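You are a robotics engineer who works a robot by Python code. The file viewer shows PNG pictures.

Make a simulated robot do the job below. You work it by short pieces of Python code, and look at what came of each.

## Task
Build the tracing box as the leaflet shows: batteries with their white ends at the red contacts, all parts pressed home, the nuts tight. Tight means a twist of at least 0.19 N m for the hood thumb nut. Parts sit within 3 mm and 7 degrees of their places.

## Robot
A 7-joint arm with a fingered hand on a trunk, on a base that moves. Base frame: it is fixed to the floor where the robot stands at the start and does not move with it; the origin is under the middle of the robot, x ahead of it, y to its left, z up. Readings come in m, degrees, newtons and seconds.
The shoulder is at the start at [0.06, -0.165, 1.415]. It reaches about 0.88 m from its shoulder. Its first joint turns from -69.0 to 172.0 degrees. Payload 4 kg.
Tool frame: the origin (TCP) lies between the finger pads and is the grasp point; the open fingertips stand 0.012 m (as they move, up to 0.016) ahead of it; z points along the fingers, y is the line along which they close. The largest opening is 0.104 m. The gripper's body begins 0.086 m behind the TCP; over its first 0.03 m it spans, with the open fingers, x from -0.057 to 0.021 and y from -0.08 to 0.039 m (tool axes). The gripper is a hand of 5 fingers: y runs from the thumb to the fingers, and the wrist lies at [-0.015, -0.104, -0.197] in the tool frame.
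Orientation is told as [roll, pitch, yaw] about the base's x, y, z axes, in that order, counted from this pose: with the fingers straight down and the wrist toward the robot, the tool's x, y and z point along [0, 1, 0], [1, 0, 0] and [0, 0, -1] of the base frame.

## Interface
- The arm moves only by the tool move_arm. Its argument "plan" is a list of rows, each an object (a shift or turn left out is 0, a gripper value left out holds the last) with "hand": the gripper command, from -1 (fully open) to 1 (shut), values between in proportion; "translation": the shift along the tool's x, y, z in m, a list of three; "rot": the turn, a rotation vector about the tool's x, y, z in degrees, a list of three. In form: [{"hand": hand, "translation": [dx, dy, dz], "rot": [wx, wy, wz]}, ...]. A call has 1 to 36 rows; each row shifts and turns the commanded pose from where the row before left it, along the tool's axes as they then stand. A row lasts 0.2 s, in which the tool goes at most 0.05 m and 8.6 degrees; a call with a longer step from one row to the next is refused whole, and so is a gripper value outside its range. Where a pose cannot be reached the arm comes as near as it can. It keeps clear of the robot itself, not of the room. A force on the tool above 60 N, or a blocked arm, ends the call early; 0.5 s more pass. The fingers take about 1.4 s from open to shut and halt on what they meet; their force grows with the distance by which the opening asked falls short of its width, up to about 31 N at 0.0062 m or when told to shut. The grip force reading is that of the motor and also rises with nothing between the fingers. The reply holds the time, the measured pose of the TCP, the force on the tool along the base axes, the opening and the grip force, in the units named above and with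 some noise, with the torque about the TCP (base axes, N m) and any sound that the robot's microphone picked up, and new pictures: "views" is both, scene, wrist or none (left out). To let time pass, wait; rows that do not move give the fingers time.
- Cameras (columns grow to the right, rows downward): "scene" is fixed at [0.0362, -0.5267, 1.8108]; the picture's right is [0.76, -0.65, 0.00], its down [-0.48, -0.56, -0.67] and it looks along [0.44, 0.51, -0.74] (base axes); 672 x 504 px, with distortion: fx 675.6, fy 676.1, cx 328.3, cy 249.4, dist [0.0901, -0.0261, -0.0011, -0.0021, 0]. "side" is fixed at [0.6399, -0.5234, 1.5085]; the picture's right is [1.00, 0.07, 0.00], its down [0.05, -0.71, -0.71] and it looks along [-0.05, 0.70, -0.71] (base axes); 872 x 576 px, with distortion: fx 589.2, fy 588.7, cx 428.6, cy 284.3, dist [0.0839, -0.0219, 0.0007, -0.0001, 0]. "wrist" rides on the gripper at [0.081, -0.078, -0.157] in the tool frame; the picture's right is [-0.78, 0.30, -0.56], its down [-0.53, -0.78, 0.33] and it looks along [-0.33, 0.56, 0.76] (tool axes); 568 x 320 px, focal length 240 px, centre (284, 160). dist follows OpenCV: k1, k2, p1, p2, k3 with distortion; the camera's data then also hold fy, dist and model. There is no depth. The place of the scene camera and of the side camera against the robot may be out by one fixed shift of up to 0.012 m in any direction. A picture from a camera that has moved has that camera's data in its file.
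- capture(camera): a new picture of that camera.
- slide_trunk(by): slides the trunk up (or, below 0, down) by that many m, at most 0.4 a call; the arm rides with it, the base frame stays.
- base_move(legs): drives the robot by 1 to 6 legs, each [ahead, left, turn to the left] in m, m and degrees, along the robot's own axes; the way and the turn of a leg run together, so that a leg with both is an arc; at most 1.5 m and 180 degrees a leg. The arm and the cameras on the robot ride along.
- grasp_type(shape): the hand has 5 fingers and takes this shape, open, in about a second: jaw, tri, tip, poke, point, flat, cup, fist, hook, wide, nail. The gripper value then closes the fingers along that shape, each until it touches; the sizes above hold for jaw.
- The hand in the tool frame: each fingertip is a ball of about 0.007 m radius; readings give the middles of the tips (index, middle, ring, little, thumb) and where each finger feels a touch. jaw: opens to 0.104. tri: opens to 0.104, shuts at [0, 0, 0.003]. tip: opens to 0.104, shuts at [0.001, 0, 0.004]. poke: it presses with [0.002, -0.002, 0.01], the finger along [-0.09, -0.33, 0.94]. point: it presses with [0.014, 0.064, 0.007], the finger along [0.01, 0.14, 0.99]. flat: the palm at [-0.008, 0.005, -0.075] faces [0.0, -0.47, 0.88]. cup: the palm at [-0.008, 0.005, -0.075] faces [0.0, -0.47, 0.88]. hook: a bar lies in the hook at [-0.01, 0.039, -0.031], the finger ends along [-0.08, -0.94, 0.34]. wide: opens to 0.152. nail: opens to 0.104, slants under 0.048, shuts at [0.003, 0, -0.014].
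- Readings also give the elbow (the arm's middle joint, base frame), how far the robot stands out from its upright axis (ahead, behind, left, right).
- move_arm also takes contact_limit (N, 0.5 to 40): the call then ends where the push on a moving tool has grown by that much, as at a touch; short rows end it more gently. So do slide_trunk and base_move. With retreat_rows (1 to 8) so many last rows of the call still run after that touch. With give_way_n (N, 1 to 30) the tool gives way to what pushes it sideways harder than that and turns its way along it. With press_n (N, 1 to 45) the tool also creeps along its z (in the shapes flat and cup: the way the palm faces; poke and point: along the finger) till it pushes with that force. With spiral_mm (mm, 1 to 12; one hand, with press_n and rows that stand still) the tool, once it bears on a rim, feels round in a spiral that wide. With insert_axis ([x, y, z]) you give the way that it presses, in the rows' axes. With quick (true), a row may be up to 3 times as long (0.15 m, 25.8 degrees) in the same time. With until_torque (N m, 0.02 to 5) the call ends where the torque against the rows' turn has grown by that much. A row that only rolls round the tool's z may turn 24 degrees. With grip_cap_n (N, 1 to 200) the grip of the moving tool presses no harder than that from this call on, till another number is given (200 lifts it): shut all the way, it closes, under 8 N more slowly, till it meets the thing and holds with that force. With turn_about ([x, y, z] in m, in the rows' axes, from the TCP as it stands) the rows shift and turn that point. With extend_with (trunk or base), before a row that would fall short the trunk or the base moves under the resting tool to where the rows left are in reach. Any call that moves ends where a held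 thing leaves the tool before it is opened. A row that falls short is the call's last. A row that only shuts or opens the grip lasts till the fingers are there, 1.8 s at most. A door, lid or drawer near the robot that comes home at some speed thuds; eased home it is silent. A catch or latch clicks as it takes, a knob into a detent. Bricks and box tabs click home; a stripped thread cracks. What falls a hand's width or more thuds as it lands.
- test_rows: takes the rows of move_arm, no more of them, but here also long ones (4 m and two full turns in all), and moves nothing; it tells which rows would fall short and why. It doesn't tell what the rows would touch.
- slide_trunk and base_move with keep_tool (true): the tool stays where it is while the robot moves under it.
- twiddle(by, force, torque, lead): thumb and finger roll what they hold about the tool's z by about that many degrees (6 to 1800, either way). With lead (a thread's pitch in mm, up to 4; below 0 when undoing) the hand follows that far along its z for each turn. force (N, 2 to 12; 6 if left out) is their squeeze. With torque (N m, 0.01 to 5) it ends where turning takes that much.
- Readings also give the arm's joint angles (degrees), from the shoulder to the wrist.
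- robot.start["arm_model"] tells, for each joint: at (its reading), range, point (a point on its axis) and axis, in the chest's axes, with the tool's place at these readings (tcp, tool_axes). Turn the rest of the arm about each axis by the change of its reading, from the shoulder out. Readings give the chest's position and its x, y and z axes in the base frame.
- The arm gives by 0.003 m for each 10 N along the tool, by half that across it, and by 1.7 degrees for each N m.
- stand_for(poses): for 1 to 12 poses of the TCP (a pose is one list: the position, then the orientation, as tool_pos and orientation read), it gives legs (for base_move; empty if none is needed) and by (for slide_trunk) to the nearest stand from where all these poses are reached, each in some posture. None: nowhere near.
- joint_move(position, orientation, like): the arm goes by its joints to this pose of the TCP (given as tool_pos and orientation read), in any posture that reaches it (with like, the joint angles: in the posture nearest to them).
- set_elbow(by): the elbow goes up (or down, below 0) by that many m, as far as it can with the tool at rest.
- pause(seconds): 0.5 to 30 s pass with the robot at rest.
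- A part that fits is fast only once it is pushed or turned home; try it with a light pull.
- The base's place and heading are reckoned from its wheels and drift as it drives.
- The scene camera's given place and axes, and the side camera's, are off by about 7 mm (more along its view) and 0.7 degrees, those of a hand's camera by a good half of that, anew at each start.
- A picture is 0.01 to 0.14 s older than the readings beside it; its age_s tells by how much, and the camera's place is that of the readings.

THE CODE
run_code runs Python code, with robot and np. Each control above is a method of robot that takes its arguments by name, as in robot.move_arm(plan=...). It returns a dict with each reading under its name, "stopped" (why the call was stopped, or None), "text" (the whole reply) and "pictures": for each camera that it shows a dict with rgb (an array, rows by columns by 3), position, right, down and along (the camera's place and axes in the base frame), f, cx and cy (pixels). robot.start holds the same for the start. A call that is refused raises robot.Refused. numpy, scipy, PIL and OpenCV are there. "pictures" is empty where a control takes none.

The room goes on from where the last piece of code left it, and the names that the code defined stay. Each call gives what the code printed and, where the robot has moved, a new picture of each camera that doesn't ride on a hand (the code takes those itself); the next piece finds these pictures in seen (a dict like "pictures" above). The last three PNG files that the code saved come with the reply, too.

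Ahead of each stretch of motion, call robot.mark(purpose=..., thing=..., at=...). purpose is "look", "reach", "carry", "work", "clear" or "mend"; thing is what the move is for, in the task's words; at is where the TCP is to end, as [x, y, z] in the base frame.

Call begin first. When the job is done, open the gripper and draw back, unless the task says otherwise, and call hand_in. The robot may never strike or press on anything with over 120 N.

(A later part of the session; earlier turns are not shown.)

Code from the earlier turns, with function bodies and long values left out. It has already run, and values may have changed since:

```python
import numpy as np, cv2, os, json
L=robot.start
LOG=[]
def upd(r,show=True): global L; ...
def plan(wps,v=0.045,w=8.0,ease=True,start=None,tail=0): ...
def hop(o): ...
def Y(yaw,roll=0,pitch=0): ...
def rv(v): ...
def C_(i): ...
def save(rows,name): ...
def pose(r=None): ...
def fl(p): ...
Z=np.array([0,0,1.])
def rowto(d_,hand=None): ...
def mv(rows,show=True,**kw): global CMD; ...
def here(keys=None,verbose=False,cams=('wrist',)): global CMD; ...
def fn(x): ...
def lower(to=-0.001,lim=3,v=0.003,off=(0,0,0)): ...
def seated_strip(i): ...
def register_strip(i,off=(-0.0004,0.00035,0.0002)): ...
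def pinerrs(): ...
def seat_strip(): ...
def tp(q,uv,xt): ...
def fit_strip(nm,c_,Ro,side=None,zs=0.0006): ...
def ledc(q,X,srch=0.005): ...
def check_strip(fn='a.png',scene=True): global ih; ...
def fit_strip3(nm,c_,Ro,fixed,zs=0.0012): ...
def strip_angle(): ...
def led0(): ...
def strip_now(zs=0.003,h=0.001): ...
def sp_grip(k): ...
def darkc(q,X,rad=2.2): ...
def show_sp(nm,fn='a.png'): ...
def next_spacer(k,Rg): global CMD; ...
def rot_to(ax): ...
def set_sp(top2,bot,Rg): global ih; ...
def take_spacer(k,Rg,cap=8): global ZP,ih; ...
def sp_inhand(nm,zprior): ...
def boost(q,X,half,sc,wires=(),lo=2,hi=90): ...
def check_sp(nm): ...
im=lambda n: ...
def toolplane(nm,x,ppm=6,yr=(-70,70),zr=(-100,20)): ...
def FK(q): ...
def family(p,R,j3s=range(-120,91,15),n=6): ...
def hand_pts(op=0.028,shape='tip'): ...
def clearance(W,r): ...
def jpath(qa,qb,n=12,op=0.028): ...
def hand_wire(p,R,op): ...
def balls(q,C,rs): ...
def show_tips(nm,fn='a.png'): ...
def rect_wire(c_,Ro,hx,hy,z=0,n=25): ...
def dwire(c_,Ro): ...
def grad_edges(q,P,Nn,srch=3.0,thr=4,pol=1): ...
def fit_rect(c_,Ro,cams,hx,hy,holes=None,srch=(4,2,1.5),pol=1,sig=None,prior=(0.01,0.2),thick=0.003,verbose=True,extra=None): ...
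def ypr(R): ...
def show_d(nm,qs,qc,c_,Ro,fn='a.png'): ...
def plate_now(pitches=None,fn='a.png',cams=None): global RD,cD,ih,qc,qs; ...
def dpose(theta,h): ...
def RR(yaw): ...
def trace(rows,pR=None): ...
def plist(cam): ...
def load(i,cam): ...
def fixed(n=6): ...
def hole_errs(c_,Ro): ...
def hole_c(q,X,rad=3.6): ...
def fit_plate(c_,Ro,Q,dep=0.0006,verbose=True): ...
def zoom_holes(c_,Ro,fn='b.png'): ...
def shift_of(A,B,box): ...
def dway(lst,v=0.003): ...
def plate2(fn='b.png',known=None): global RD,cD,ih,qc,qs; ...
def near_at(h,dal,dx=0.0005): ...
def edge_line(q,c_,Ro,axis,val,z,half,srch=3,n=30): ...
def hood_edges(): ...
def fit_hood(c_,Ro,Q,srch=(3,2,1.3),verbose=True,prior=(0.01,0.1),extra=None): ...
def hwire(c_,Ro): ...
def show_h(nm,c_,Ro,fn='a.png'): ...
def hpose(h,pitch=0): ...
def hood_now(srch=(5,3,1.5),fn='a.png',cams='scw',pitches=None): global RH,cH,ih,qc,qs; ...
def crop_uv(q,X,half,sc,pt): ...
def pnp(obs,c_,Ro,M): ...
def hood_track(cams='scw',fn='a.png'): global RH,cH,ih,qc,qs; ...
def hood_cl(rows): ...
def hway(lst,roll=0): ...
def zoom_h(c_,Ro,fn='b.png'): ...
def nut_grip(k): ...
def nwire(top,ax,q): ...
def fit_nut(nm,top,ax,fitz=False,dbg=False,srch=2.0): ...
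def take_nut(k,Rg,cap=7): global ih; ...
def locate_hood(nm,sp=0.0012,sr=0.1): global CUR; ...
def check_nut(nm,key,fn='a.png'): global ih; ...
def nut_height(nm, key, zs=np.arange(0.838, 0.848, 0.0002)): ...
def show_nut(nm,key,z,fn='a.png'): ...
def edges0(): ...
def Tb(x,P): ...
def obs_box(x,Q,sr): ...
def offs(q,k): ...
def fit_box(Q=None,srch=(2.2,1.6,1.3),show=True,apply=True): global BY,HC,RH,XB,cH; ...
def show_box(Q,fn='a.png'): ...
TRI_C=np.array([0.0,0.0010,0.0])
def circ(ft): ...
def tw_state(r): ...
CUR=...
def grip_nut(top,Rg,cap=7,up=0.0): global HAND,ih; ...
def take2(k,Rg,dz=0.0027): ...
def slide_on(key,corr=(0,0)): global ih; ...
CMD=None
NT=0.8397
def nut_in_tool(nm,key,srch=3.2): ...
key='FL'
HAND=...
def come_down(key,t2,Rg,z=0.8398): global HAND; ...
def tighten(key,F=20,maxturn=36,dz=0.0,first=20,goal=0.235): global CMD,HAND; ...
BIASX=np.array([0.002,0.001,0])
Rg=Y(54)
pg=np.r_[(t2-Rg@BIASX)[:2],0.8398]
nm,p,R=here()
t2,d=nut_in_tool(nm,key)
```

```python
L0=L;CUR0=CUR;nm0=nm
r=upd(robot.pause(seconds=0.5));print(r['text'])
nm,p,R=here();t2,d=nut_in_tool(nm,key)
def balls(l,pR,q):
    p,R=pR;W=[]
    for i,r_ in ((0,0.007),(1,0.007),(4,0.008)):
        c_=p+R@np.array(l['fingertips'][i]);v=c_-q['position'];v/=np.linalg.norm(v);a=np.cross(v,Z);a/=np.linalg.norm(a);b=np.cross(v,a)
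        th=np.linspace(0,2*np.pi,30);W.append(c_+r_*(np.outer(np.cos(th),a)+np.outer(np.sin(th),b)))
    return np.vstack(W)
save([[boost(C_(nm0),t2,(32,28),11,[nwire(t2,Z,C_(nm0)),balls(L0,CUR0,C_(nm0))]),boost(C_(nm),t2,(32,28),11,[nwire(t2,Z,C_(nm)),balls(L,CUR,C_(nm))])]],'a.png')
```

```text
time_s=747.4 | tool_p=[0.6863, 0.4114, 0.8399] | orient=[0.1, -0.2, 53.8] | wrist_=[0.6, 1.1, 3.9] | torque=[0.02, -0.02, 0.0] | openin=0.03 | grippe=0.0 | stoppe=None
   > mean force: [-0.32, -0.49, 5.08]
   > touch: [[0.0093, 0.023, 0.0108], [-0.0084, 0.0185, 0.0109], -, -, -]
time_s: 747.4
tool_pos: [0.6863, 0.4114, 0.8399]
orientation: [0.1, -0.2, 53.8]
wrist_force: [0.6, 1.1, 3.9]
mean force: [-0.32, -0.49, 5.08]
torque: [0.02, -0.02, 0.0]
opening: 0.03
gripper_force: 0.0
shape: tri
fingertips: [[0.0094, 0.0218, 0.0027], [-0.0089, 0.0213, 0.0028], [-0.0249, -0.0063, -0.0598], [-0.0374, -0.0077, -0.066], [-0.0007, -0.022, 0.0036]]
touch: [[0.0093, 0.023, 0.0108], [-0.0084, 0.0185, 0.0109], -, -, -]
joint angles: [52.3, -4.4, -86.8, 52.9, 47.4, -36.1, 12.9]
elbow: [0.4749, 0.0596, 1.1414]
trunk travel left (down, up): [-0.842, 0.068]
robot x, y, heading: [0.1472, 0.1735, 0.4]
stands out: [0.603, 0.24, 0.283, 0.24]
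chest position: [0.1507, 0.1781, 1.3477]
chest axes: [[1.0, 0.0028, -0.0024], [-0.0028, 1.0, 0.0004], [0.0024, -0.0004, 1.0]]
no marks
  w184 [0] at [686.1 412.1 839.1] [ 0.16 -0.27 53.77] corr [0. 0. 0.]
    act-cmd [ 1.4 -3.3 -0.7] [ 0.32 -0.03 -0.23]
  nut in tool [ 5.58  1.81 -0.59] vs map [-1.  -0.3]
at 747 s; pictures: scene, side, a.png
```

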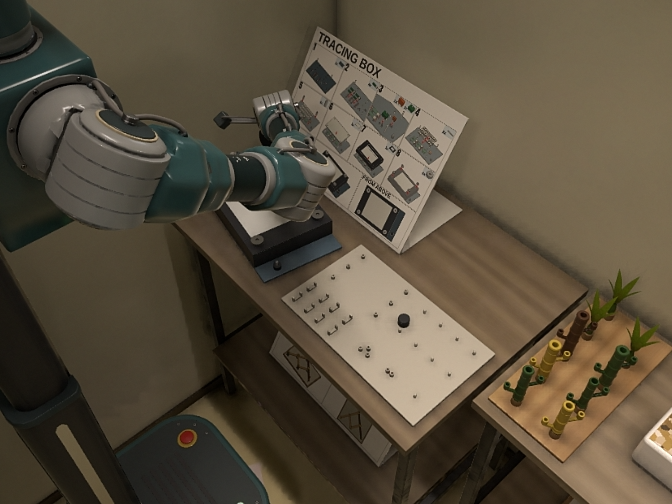

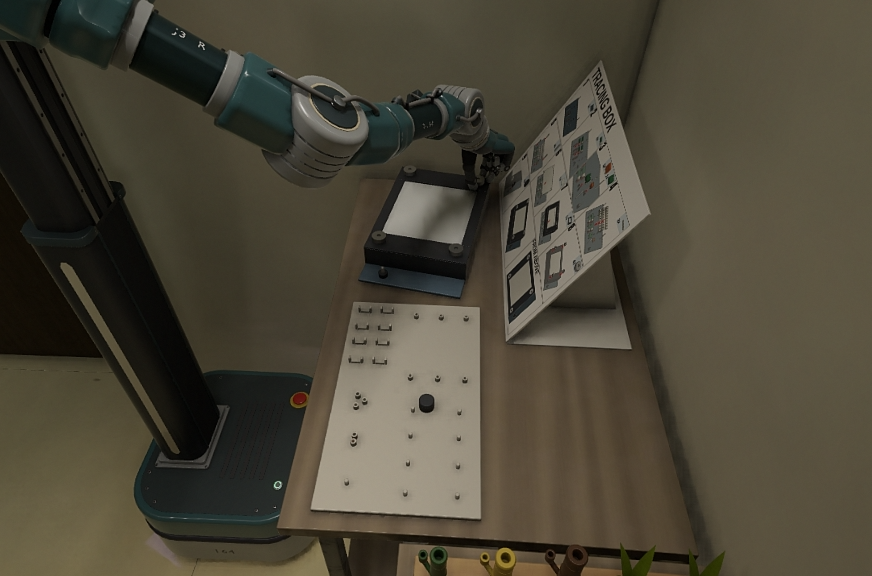

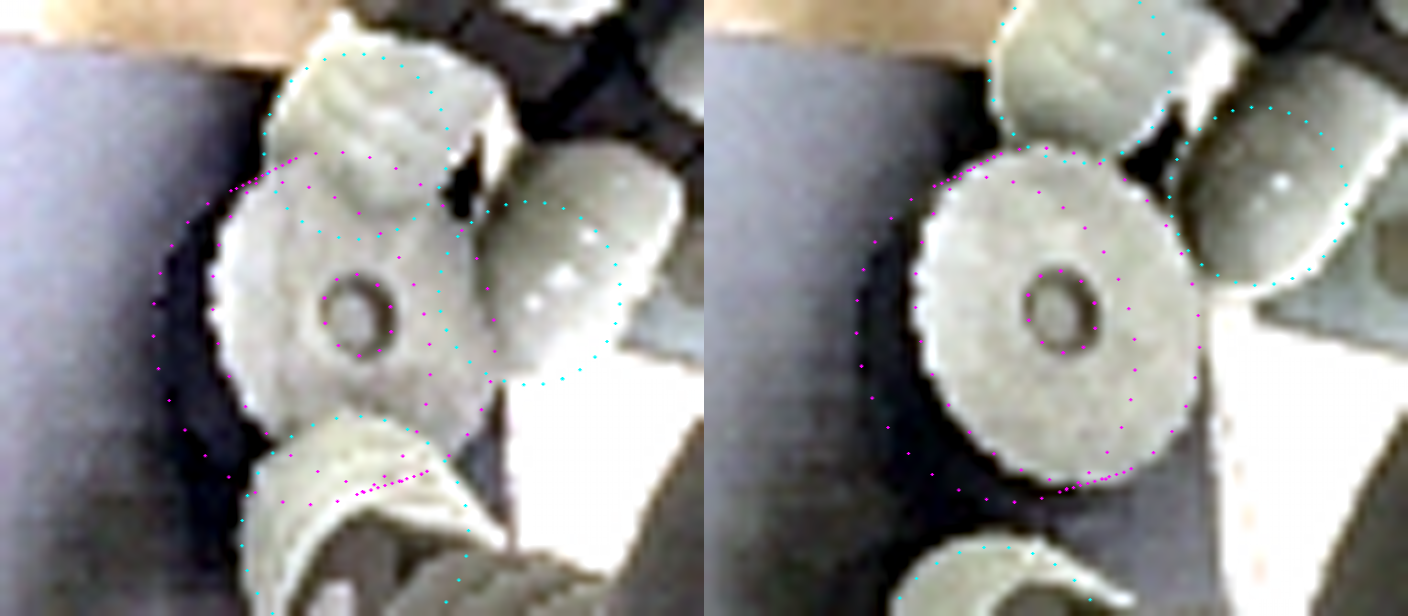

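```python
p,R=CUR
r=mv([rowto(Z*0.0022+R@np.array([0.001,0,0])),rowto(R@np.array([0.0028,0.0006,0])+Z*0.0003),{'hand':HAND}]);
nm,p,R=here();t2,d=nut_in_tool(nm,key);print(L['fingertips'],L.get('touch'));show_nut(nm,key,NT)
```

```text
time_s=748.1 | tool_p=[0.6866, 0.413, 0.8401] | orient=[0.2, -0.5, 53.8] | wrist_=[-0.2, -0.2, 2.6] | torque=[-0.01, -0.02, 0.0] | openin=0.0318 | grippe=0.0 | stoppe=stopped in row 1: the held thing left the tool; the commanded pose is now the measured one
   > joints allow a turn about the tool's z of: [60.0, -10.0]
   > stopped in row 1: the held thing left the tool; the commanded pose is now the measured one
no marks
  w185 [0] at [686.4 413.9 839.9] [ 0.26 -0.49 53.79] corr [0. 0. 0.]
    cmd reset
  nut in tool [5.61 1.08 0.24] vs map [-1.2  0.9]
[[0.0095, 0.0233, 0.0045], [-0.0098, 0.0226, 0.0039], [-0.0241, -0.0068, -0.0546], [-0.0366, -0.0076, -0.0618], [-0.0002, -0.024, 0.0028]] None
at 748 s; pictures: scene, side, a.png
```

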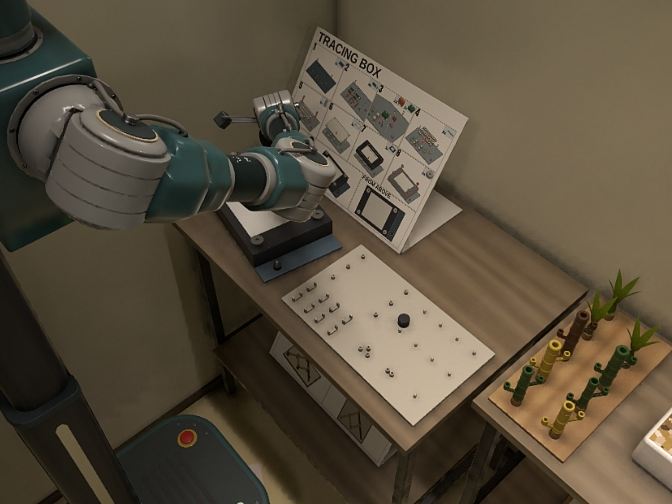

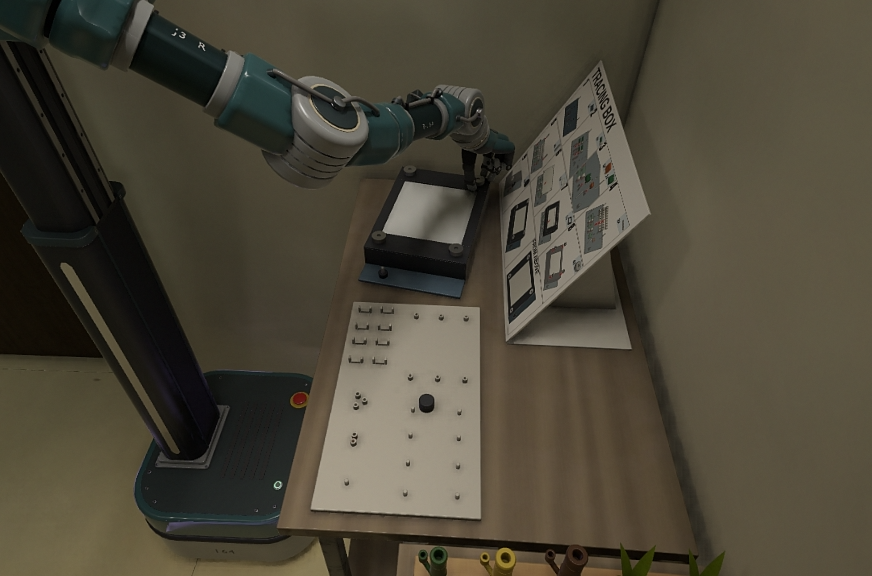

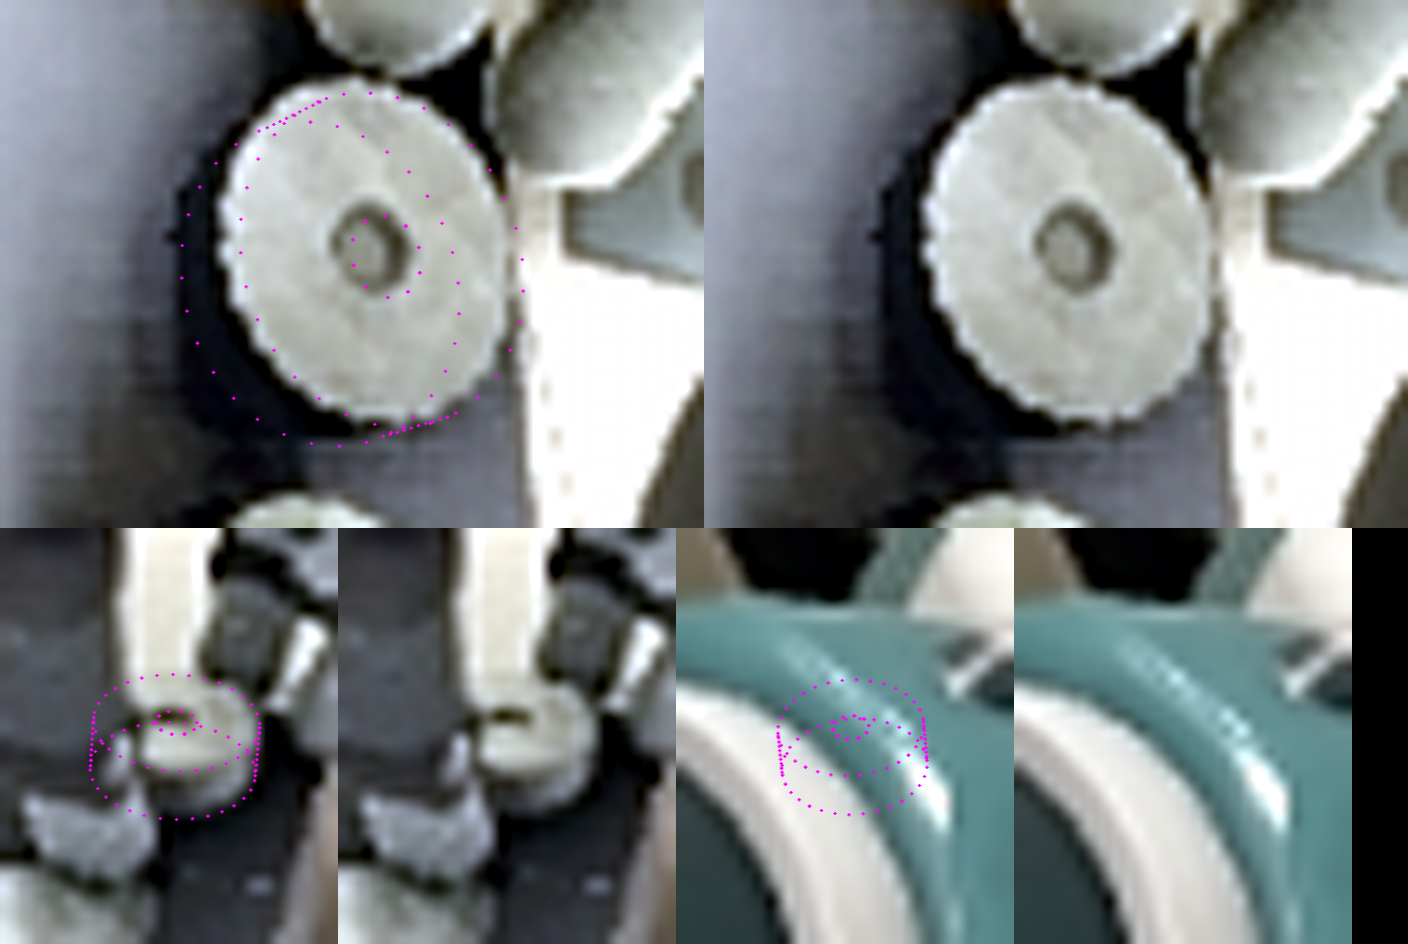

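```python
p,R=CUR
r=mv([rowto(Z*0.0014+R@np.array([0.001,0,0])),rowto(R@np.array([0.003,0.0,0])),{'hand':HAND}]);
nm,p,R=here();t2,d=nut_in_tool(nm,key);print(L['fingertips'],L.get('touch'));show_nut(nm,key,NT)
```

```text
time_s=748.9 | tool_p=[0.6843, 0.4161, 0.8403] | orient=[0.1, -0.2, 53.9] | wrist_=[-0.6, 0.0, 0.0] | torque=[0.02, 0.02, 0.0] | openin=0.0318 | grippe=0.1 | stoppe=None
   > joints allow a turn about the tool's z of: [60.0, -10.0]
no marks
  w186 [0] at [683.8 416.5 840. ] [ 0.21 -0.3  53.86] corr [0. 0. 0.]
    act-cmd [ 0.6  0.2 -1.4] [-0.19  0.07  0.07]
  nut in tool [1.52 1.34 0.27] vs map [-0.4  1.3]
[[0.0095, 0.0233, 0.0045], [-0.0088, 0.0236, 0.0044], [-0.0241, -0.0068, -0.0546], [-0.0366, -0.0076, -0.0618], [-0.0002, -0.024, 0.0028]] None
at 749 s; pictures: scene, side, a.png
```

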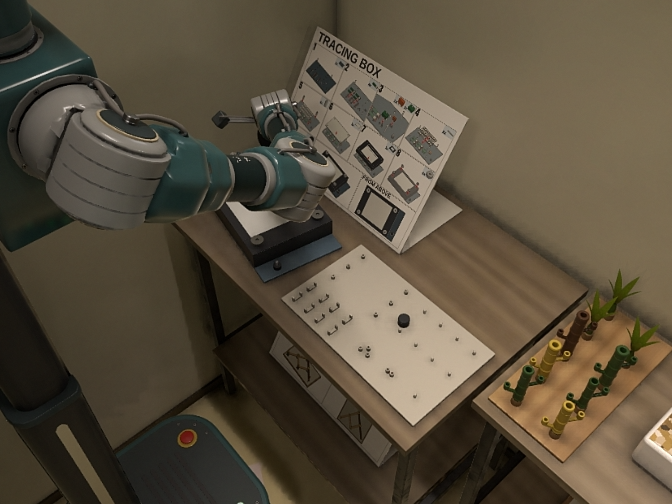

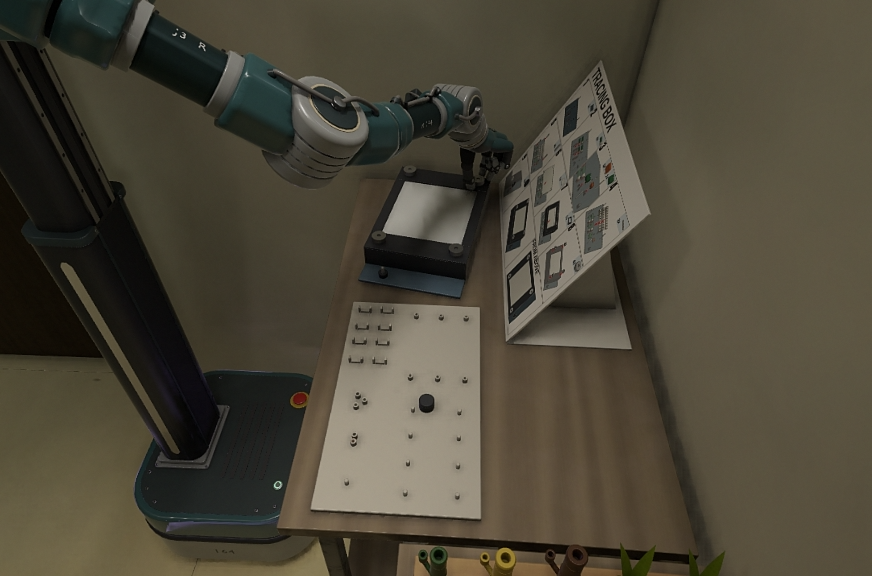

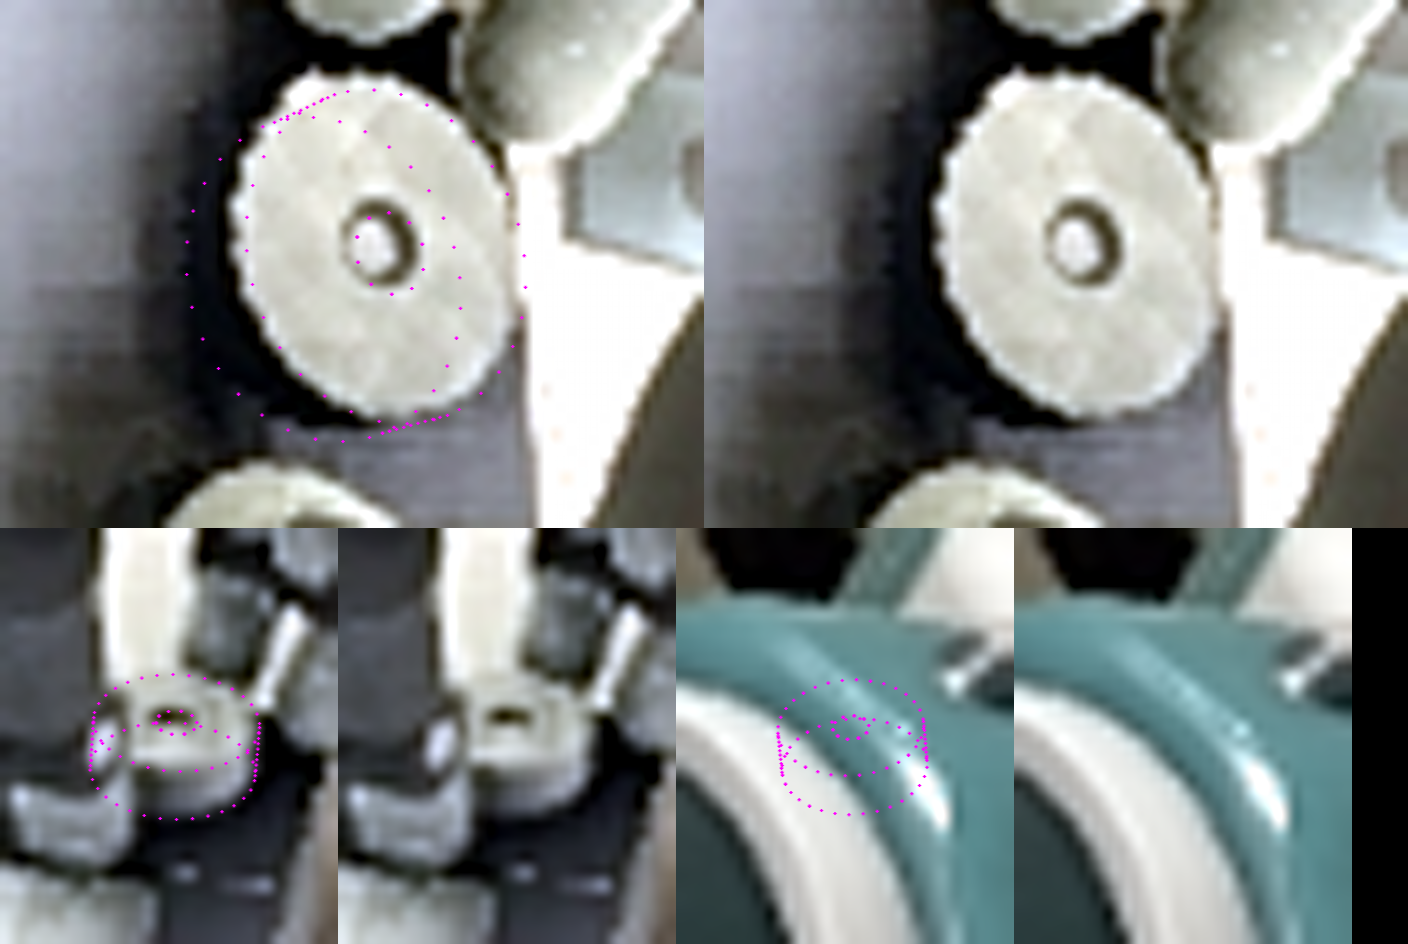

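```python
def stt(r):
    p,R=pose(r);Ft=R.T@np.array(r['wrist_force']);T=R.T@np.array(r['torque']);c=circ(r['fingertips']);ft=np.array(r['fingertips'])
    tc=(r.get('touch') or [None]*5)
    return dict(T=-(T[2]-(c[0]*Ft[1]-c[1]*Ft[0])),F=Ft,c=c,lead=ft[4,0]-c[0],ok=all(tc[i] for i in (0,1,4)) and not r['stopped'],low=max([t[2] for t in tc if t]+[0]))
def tighten2(key,F=24,maxturn=36,goal=0.225,pressd=0.0035,first=12,step=6,ay=-0.003):
    global HAND,CMD
    robot.mark(purpose='work',thing='hood thumb nut',at=fl(CUR[0]))
    out=[];n0=len(LOG);HAND=1.0
    out.append(mv([{'hand':1.0}],show=False,grip_cap_n=7))
    out.append(mv([{'hand':1.0}]*3,show=False,grip_cap_n=F));s=stt(out[-1])
    if s['c'][2]<0.0160 or out[-1]['gripper_force']<F-3: out.append(mv([{'hand':1.0}]*2,show=False));s=stt(out[-1])
    done=0;pressed=0
    while s['ok'] and s['c'][2]>0.0153 and done<maxturn-1 and np.linalg.norm(s['F'][:2])<9 and s['lead']<0.005 and (done==0 or s['T']<goal):
        if done==0: rows=[{'hand':1.0,'rot':[0,0,first/2],'translation':[0,0,pressd/2]}]*2;done=first;pressed=pressd
        else: rows=[{'hand':1.0,'rot':[0,0,step]}];done+=step
        out.append(mv(rows,show=False,turn_about=[0.001,ay,0.0]));s=stt(out[-1])
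    HAND=hop(0.038);r2=mv([{'hand':HAND,'translation':[0,0,-pressed-0.0005]},{'hand':HAND}],show=False);CMD=None
    for r in out: print(r['time_s'],round(r['tool_pos'][2]*1000,1),'low',stt(r)['low'],end='');tw_state(r)
    print(r2['time_s'],r2['stopped'],r2['opening'],r2['wrist_force'],r2['tool_pos'],[l.get('heard') for l in LOG[n0:] if 'heard' in l])
    nm,p,R=here();fit_box(show=False);t,d=nut_in_tool(nm,key);show_nut(nm,key,NT);return out
out=tighten2(key)
```

```text
750.2 840.6 low 0.0041   yaw 53.9 T 0.000 F [-1.2  1.5  0.1] grip 4.9 c [-0.   0.3 17.9] idx [ 8.8 15.9  3.9] mid [-9.8 15.3  3.3] th [  0.8 -18.    3. ] touch [0, 1, 4]  
751.1 840.6 low 0.0039   yaw 53.8 T 0.061 F [ 0.1  1.9 -0.8] grip 16.7 c [ 0.5  0.9 16.9] idx [ 8.8 15.6  3.5] mid [-10.3  13.9   3.9] th [ -1.3 -16.3   3. ] touch [0, 1, 4]  
751.6 840.7 low 0.0052   yaw 53.8 T 0.071 F [-0.9  1.1 -0.9] grip 16.8 c [ 0.5  0.9 16.9] idx [ 8.8 15.6  3.5] mid [-10.3  13.9   3.9] th [ -1.3 -16.3   3. ] touch [0, 1, 4]  
752.5 840.7 low 0.005   yaw 41.6 T -0.003 F [ -3.1  -4.  -10.6] grip 24.1 c [ 1.5  6.7 12.6] idx [10.  16.   4.8] mid [-10.8   4.1  -0.1] th [-3.3 -5.4 -0.1] touch [0, 4]  
753.4 None 0.0221 [0.9, -2.2, 2.6] [0.6854, 0.4119, 0.842] []
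no marks
  w187 [0] at [684.2 415.7 841.4] [ 0.02 -0.52 41.71] corr [0. 0. 0.]
    cmd reset
  box [-8.16 -0.77] -3.14 change [-0.05 -0.03] 0.04
  nut in tool [2.19 2.13 1.71] vs map [0.7 1.6]
at 754 s; pictures: scene, side, a.png
```

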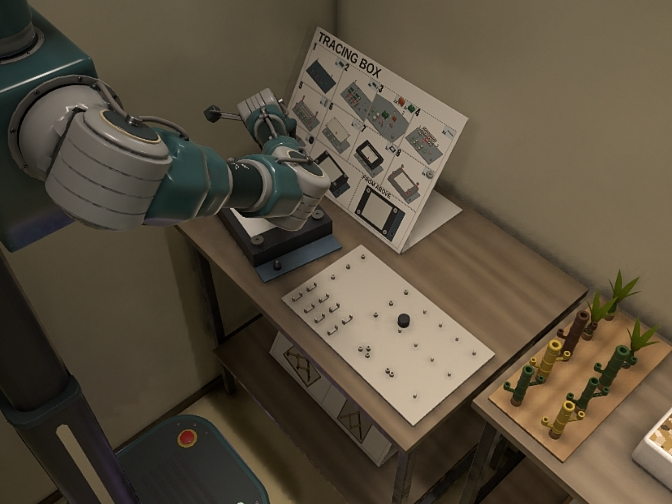

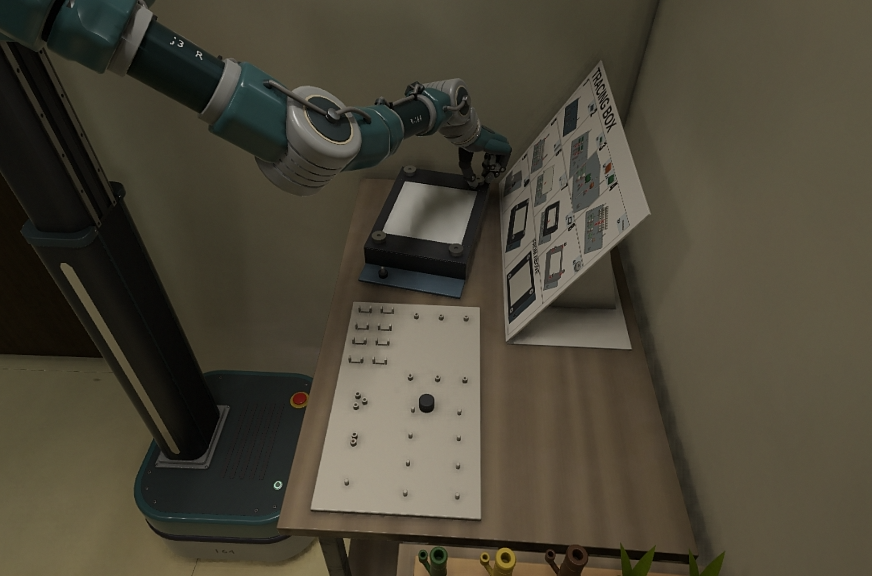

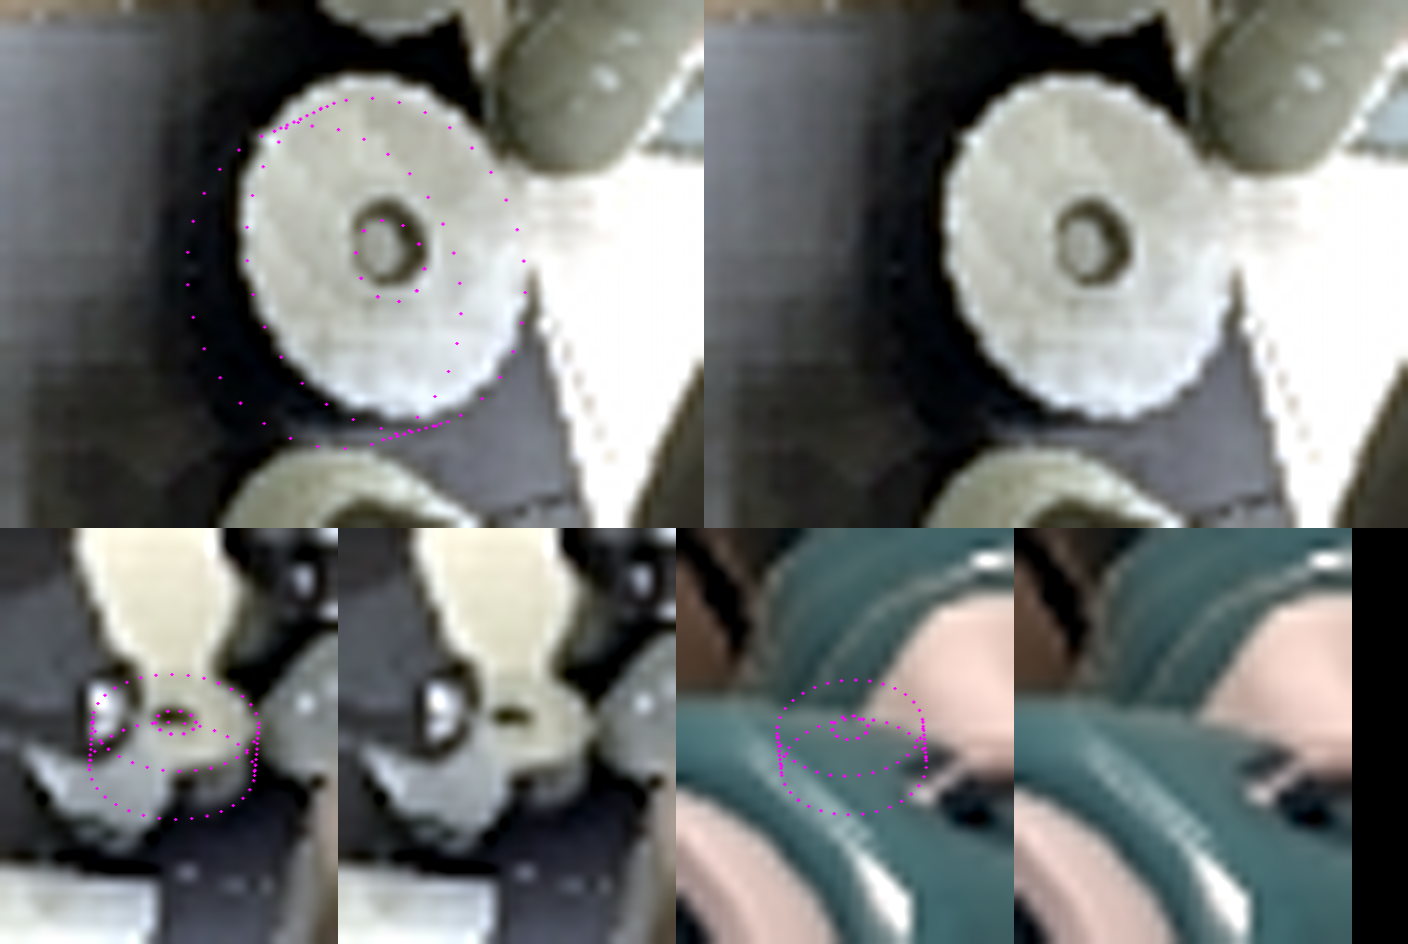

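```python
upd(robot.pause(seconds=0.5),False)
nm,p,R=here();t2,d=nut_in_tool(nm,key)
Rg=Y(54);pg=np.r_[(t2-Rg@TRI_C)[:2],0.8408]
robot.mark(purpose='mend',thing='hood thumb nut',at=fl(pg))
r=mv(plan([(pg,Rg,None,0.005)],start=CUR,w=4,tail=2))
nm,p,R=here();t2,d=nut_in_tool(nm,key);print(L['fingertips'],L.get('touch'));show_nut(nm,key,NT)
```

```text
no marks
  w188 [0] at [683.7 415.1 839.7] [ 0.06 -0.51 41.78] corr [0. 0. 0.]
    act-cmd [-0.5 -0.5 -1.7] [0.03 0.03 0.07]
  nut in tool [ 2.53  0.71 -0.01] vs map [-1.1  0.3]
time_s=755.6 | tool_p=[0.6824, 0.416, 0.842] | orient=[0.1, 0.1, 54.2] | wrist_=[-0.5, -0.1, 0.4] | torque=[-0.01, 0.02, 0.03] | openin=0.0392 | grippe=0.1 | stoppe=None
   > mean force: [-0.68, -0.11, -0.2]
   > joints allow a turn about the tool's z of: [60.0, -40.0]
no marks
  w189 [0] at [682.3 416.3 841.9] [ 0.12  0.07 54.17] corr [0. 0. 0.]
    act-cmd [-0.1 -1.  -0.6] [0.04 0.17 0.24]
  nut in tool [-0.03  1.46  2.17] vs map [-0.4  0.3]
[[0.0091, 0.0254, 0.0035], [-0.0086, 0.0252, 0.0044], [-0.025, -0.0072, -0.0561], [-0.0367, -0.008, -0.062], [-0.001, -0.0266, 0.0039]] None
at 756 s; pictures: scene, side, a.png
```

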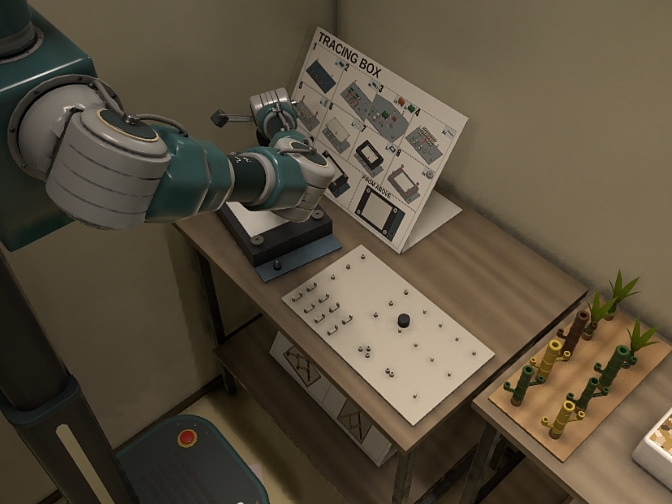

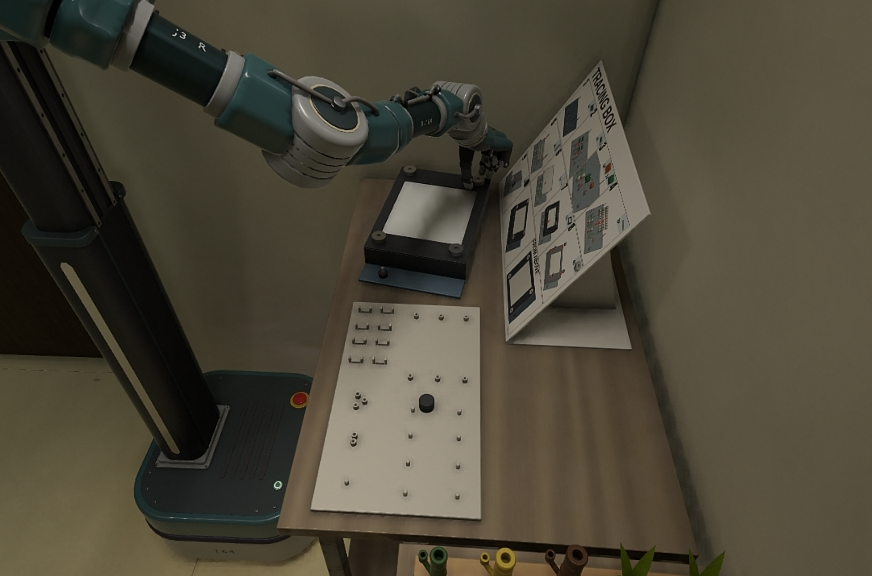

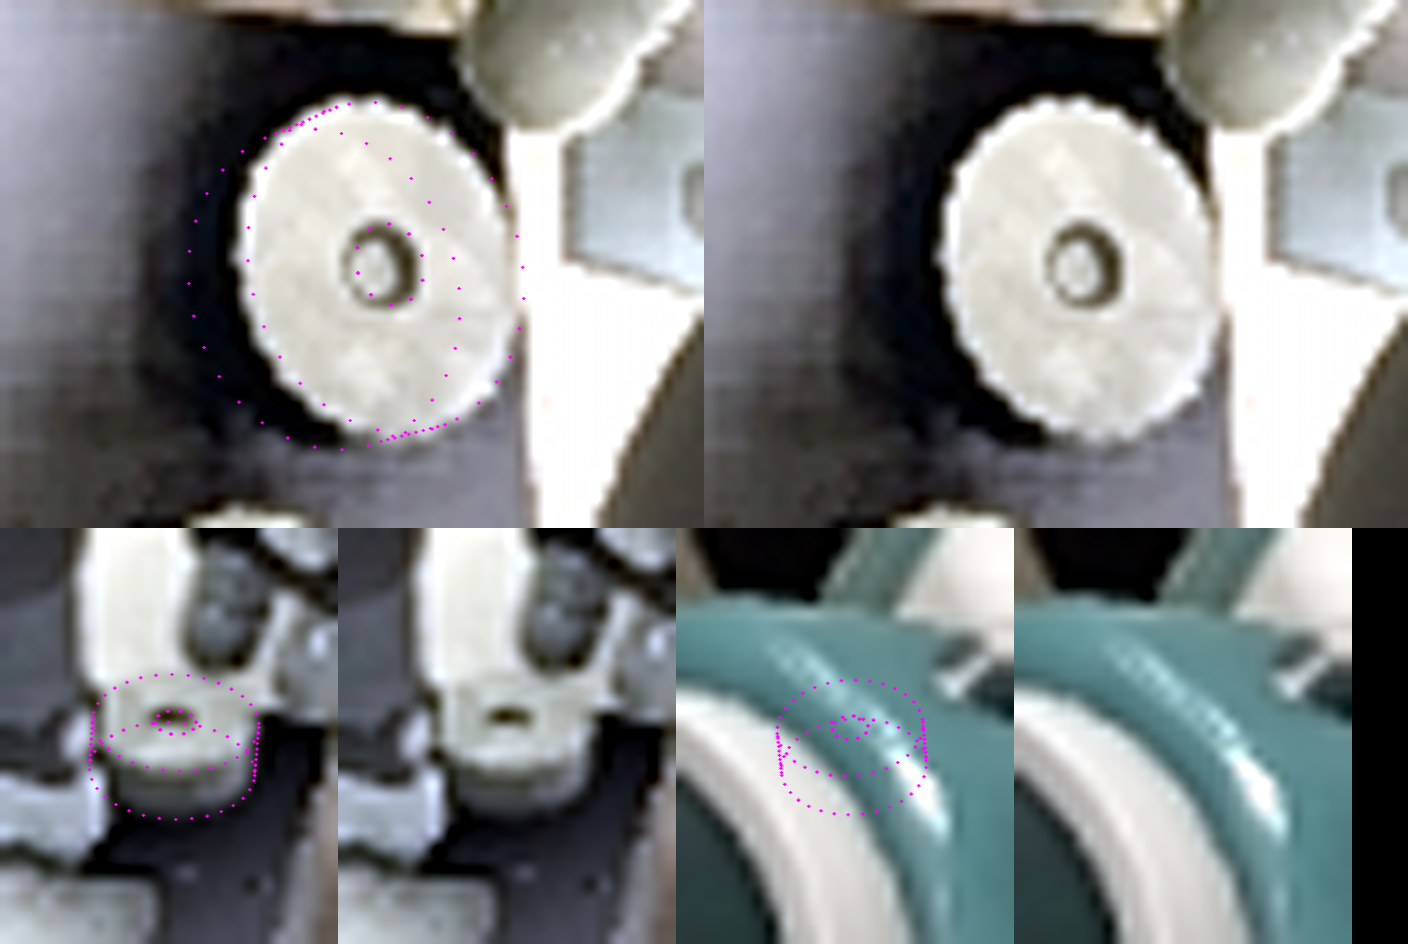

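```python
def tighten3(key,F=16,maxturn=36,goal=0.22,dz=0.0,first=10,step=5):
    global HAND,CMD
    robot.mark(purpose='work',thing='hood thumb nut',at=fl(CUR[0]))
    out=[];n0=len(LOG)
    out.append(mv(([rowto(-Z*dz)] if dz else [])+[{'hand':1.0}],show=False,grip_cap_n=7));HAND=1.0
    out.append(mv([{'hand':1.0}]*3,show=False,grip_cap_n=F));s=stt(out[-1])
    done=0
    while s['ok'] and s['c'][2]>0.0157 and done<maxturn-1 and np.linalg.norm(s['F'][:2])<6 and abs(s['lead'])<0.006 and (done==0 or s['T']<goal):
        a=first if done==0 else step;n=int(round(a/2.5));done+=a
        ay=0.003+(0.005 if s['F'][0]>2.5 and s['lead']<0.002 else 0)-(0.005 if s['F'][0]<-1.5 or s['lead']>0.003 else 0)
        out.append(mv([{'hand':1.0,'rot':[0,0,a/n]}]*n,show=False,turn_about=[0.0,ay,0.0]));s=stt(out[-1])
    HAND=hop(0.038);r2=mv([{'hand':HAND}],show=False);CMD=None
    for r in out: print(r['time_s'],np.round(np.array(r['tool_pos'])*1000,1),'low',stt(r)['low'],end='');tw_state(r)
    print(r2['time_s'],r2['stopped'],r2['opening'],r2['wrist_force'],r2['tool_pos'],[l.get('heard') for l in LOG[n0:] if 'heard' in l])
    nm,p,R=here();fit_box(show=False);t,d=nut_in_tool(nm,key);show_nut(nm,key,NT);return out
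out=tighten3(key,dz=0.0016)
```

```text
757.5 [682.5 417.3 841.4] low 0.0056   yaw 54.2 T -0.032 F [-0.2  1.9 -0.3] grip 7.0 c [-0.9  0.2 17.8] idx [ 8.9 15.   5. ] mid [-8.2 16.4  4.1] th [  0.  -18.    3.3] touch [0, 1, 4]  
758.6 [682.3 417.1 841. ] low 0.0038   yaw 54.2 T -0.002 F [1.8 1.9 0.1] grip 15.9 c [-0.2  0.7 15.5] idx [10.3 12.1  4.5] mid [-8.9 13.5  3.7] th [  0.2 -15.1   2. ] touch [0, 1, 4]  
760.2 None 0.0378 [0.4, 0.8, 0.0] [0.682, 0.4158, 0.8398] []
no marks
  w190 [0] at [681.5 416.2 839.6] [ 0.15  0.1  54.11] corr [0. 0. 0.]
    cmd reset
  box [-8.12 -0.71] -3.16 change [0.05 0.06] -0.02
  nut in tool [ 0.86  1.06 -0.1 ] vs map [-2.3  0.3]
at 760 s; pictures: scene, side, a.png
```

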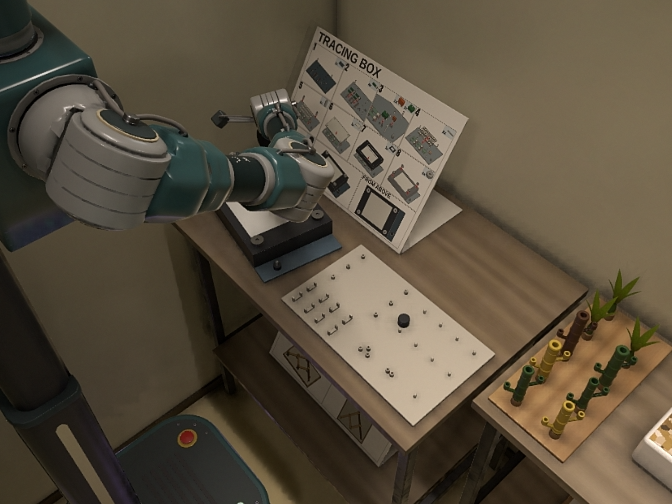

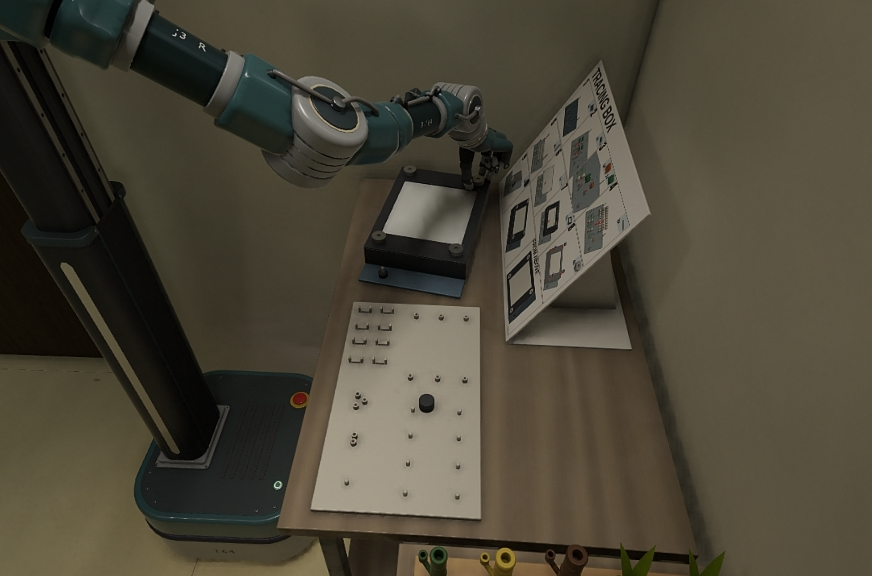

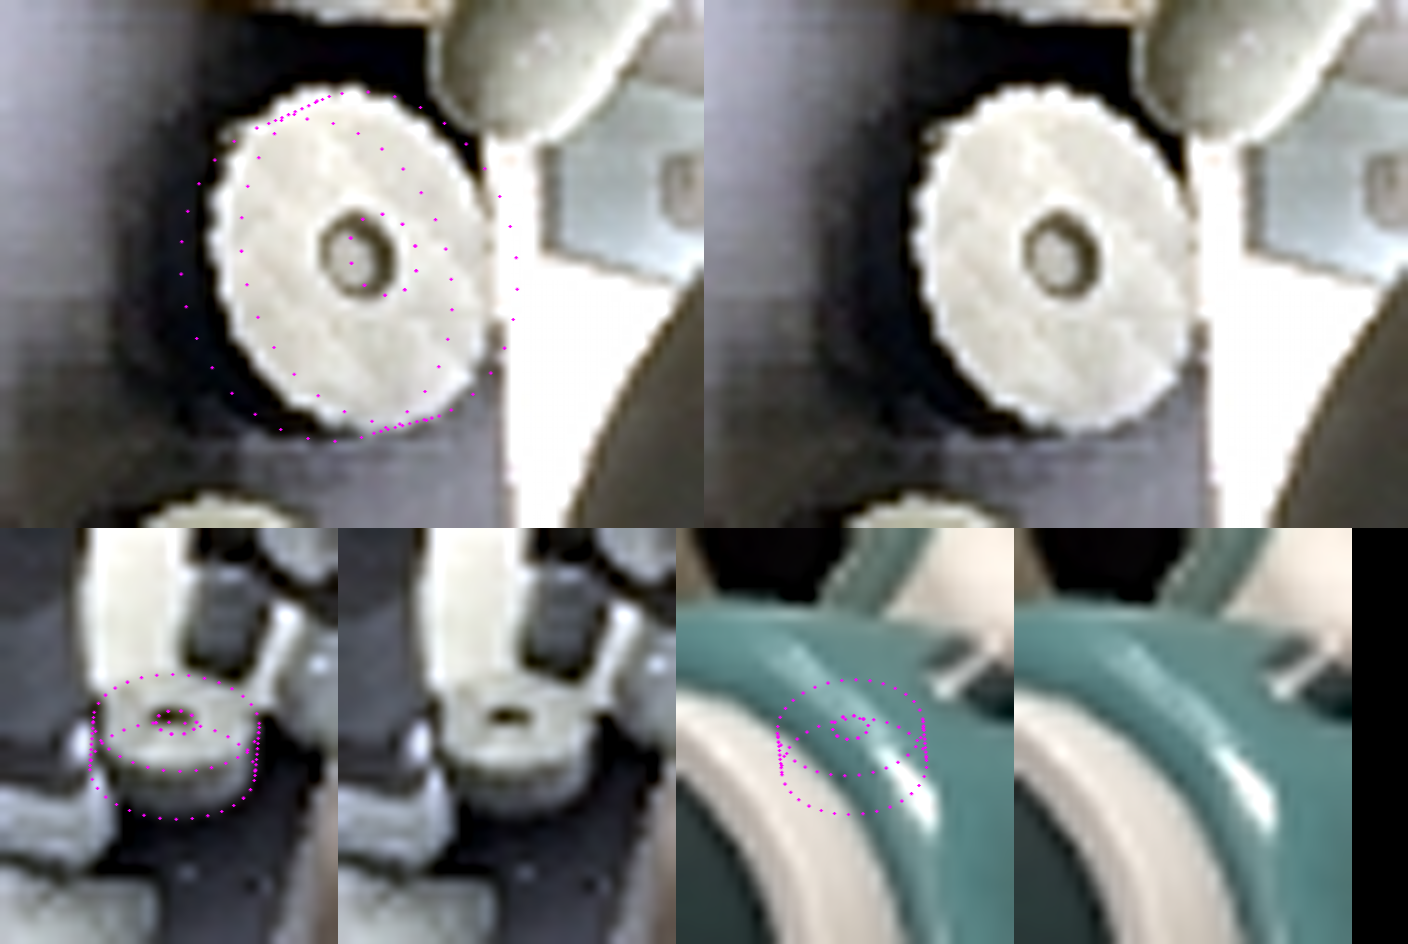

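```python
def tighten3(key,F=16,maxturn=36,goal=0.22,dz=0.0,first=10,step=5,settle=1):
    global HAND,CMD
    robot.mark(purpose='work',thing='hood thumb nut',at=fl(CUR[0]))
    out=[];n0=len(LOG)
    out.append(mv(([rowto(-Z*dz)] if dz else [])+[{'hand':1.0}],show=False,grip_cap_n=7));HAND=1.0
    out.append(mv([{'hand':1.0}]*3,show=False,grip_cap_n=F));s=stt(out[-1])
    for i in range(settle):
        if s['ok']: out.append(mv([{'hand':1.0}]*2,show=False));s=stt(out[-1])
    done=0
    while s['ok'] and s['c'][2]>0.0145 and done<maxturn-1 and np.linalg.norm(s['F'][:2])<6 and abs(s['lead'])<0.006 and (done==0 or s['T']<goal):
        a=first if done==0 else step;n=int(round(a/2.5));done+=a
        ay=0.003+(0.005 if s['F'][0]>2.5 and s['lead']<0.002 else 0)-(0.005 if s['F'][0]<-1.5 or s['lead']>0.003 else 0)
        out.append(mv([{'hand':1.0,'rot':[0,0,a/n]}]*n,show=False,turn_about=[0.0,ay,0.0]));s=stt(out[-1])
    HAND=hop(0.038);r2=mv([{'hand':HAND}],show=False);CMD=None
    for r in out: print(r['time_s'],np.round(np.array(r['tool_pos'])*1000,1),'low',stt(r)['low'],end='');tw_state(r)
    print(r2['time_s'],r2['stopped'],r2['opening'],r2['wrist_force'],r2['tool_pos'],[l.get('heard') for l in LOG[n0:] if 'heard' in l])
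    nm,p,R=here();fit_box(show=False);t,d=nut_in_tool(nm,key);show_nut(nm,key,NT);return out
out=tighten3(key,F=15,settle=2)
```

```text
761.7 [682.9 416.8 841. ] low 0.0039   yaw 54.2 T -0.001 F [ 0.2  1.2 -1.6] grip 4.8 c [-0.7  0.1 15.4] idx [ 9.1 11.9  4.7] mid [-9.1 13.   4.6] th [ -0.4 -15.7   3.3] touch [0, 1, 4]  
762.8 [682.3 415.7 839.8] low 0.0046   yaw 54.2 T -0.001 F [ 0.3 -0.8  0.1] grip 14.0 c [ 0.4  1.5 13.3] idx [ 9.8 10.9  4.4] mid [-10.    9.8   3.4] th [ -0.3 -12.2   2.6] touch [0, 1, 4]  
763.6 [682.7 415.7 839.8] low 0.0049   yaw 54.1 T 0.000 F [ 0.  -0.  -0.6] grip 14.8 c [-0.5  1.2 13. ] idx [ 9.1 10.   5.5] mid [-10.2   9.8   3.4] th [  0.2 -12.2   3.1] touch [0, 1, 4]  
764.1 [682.6 415.7 839.7] low 0.0038   yaw 54.1 T 0.010 F [ 0.  -0.1 -0.4] grip 15.2 c [-0.   1.4 13.2] idx [10.4  9.5  3.6] mid [-10.2   9.8   3.4] th [  0.2 -12.2   3.1] touch [0, 1, 4]  
765.7 None 0.0376 [-0.3, 1.2, 0.0] [0.6826, 0.4159, 0.8394] []
no marks
  w191 [0] at [681.8 416.3 839.5] [ 0.11  0.1  54.16] corr [0. 0. 0.]
    cmd reset
  box [-8.05 -0.73] -3.19 change [ 0.07 -0.02] -0.03
  nut in tool [ 0.68  0.94 -0.24] vs map [-2.   0.3]
at 766 s; pictures: scene, side, a.png
```

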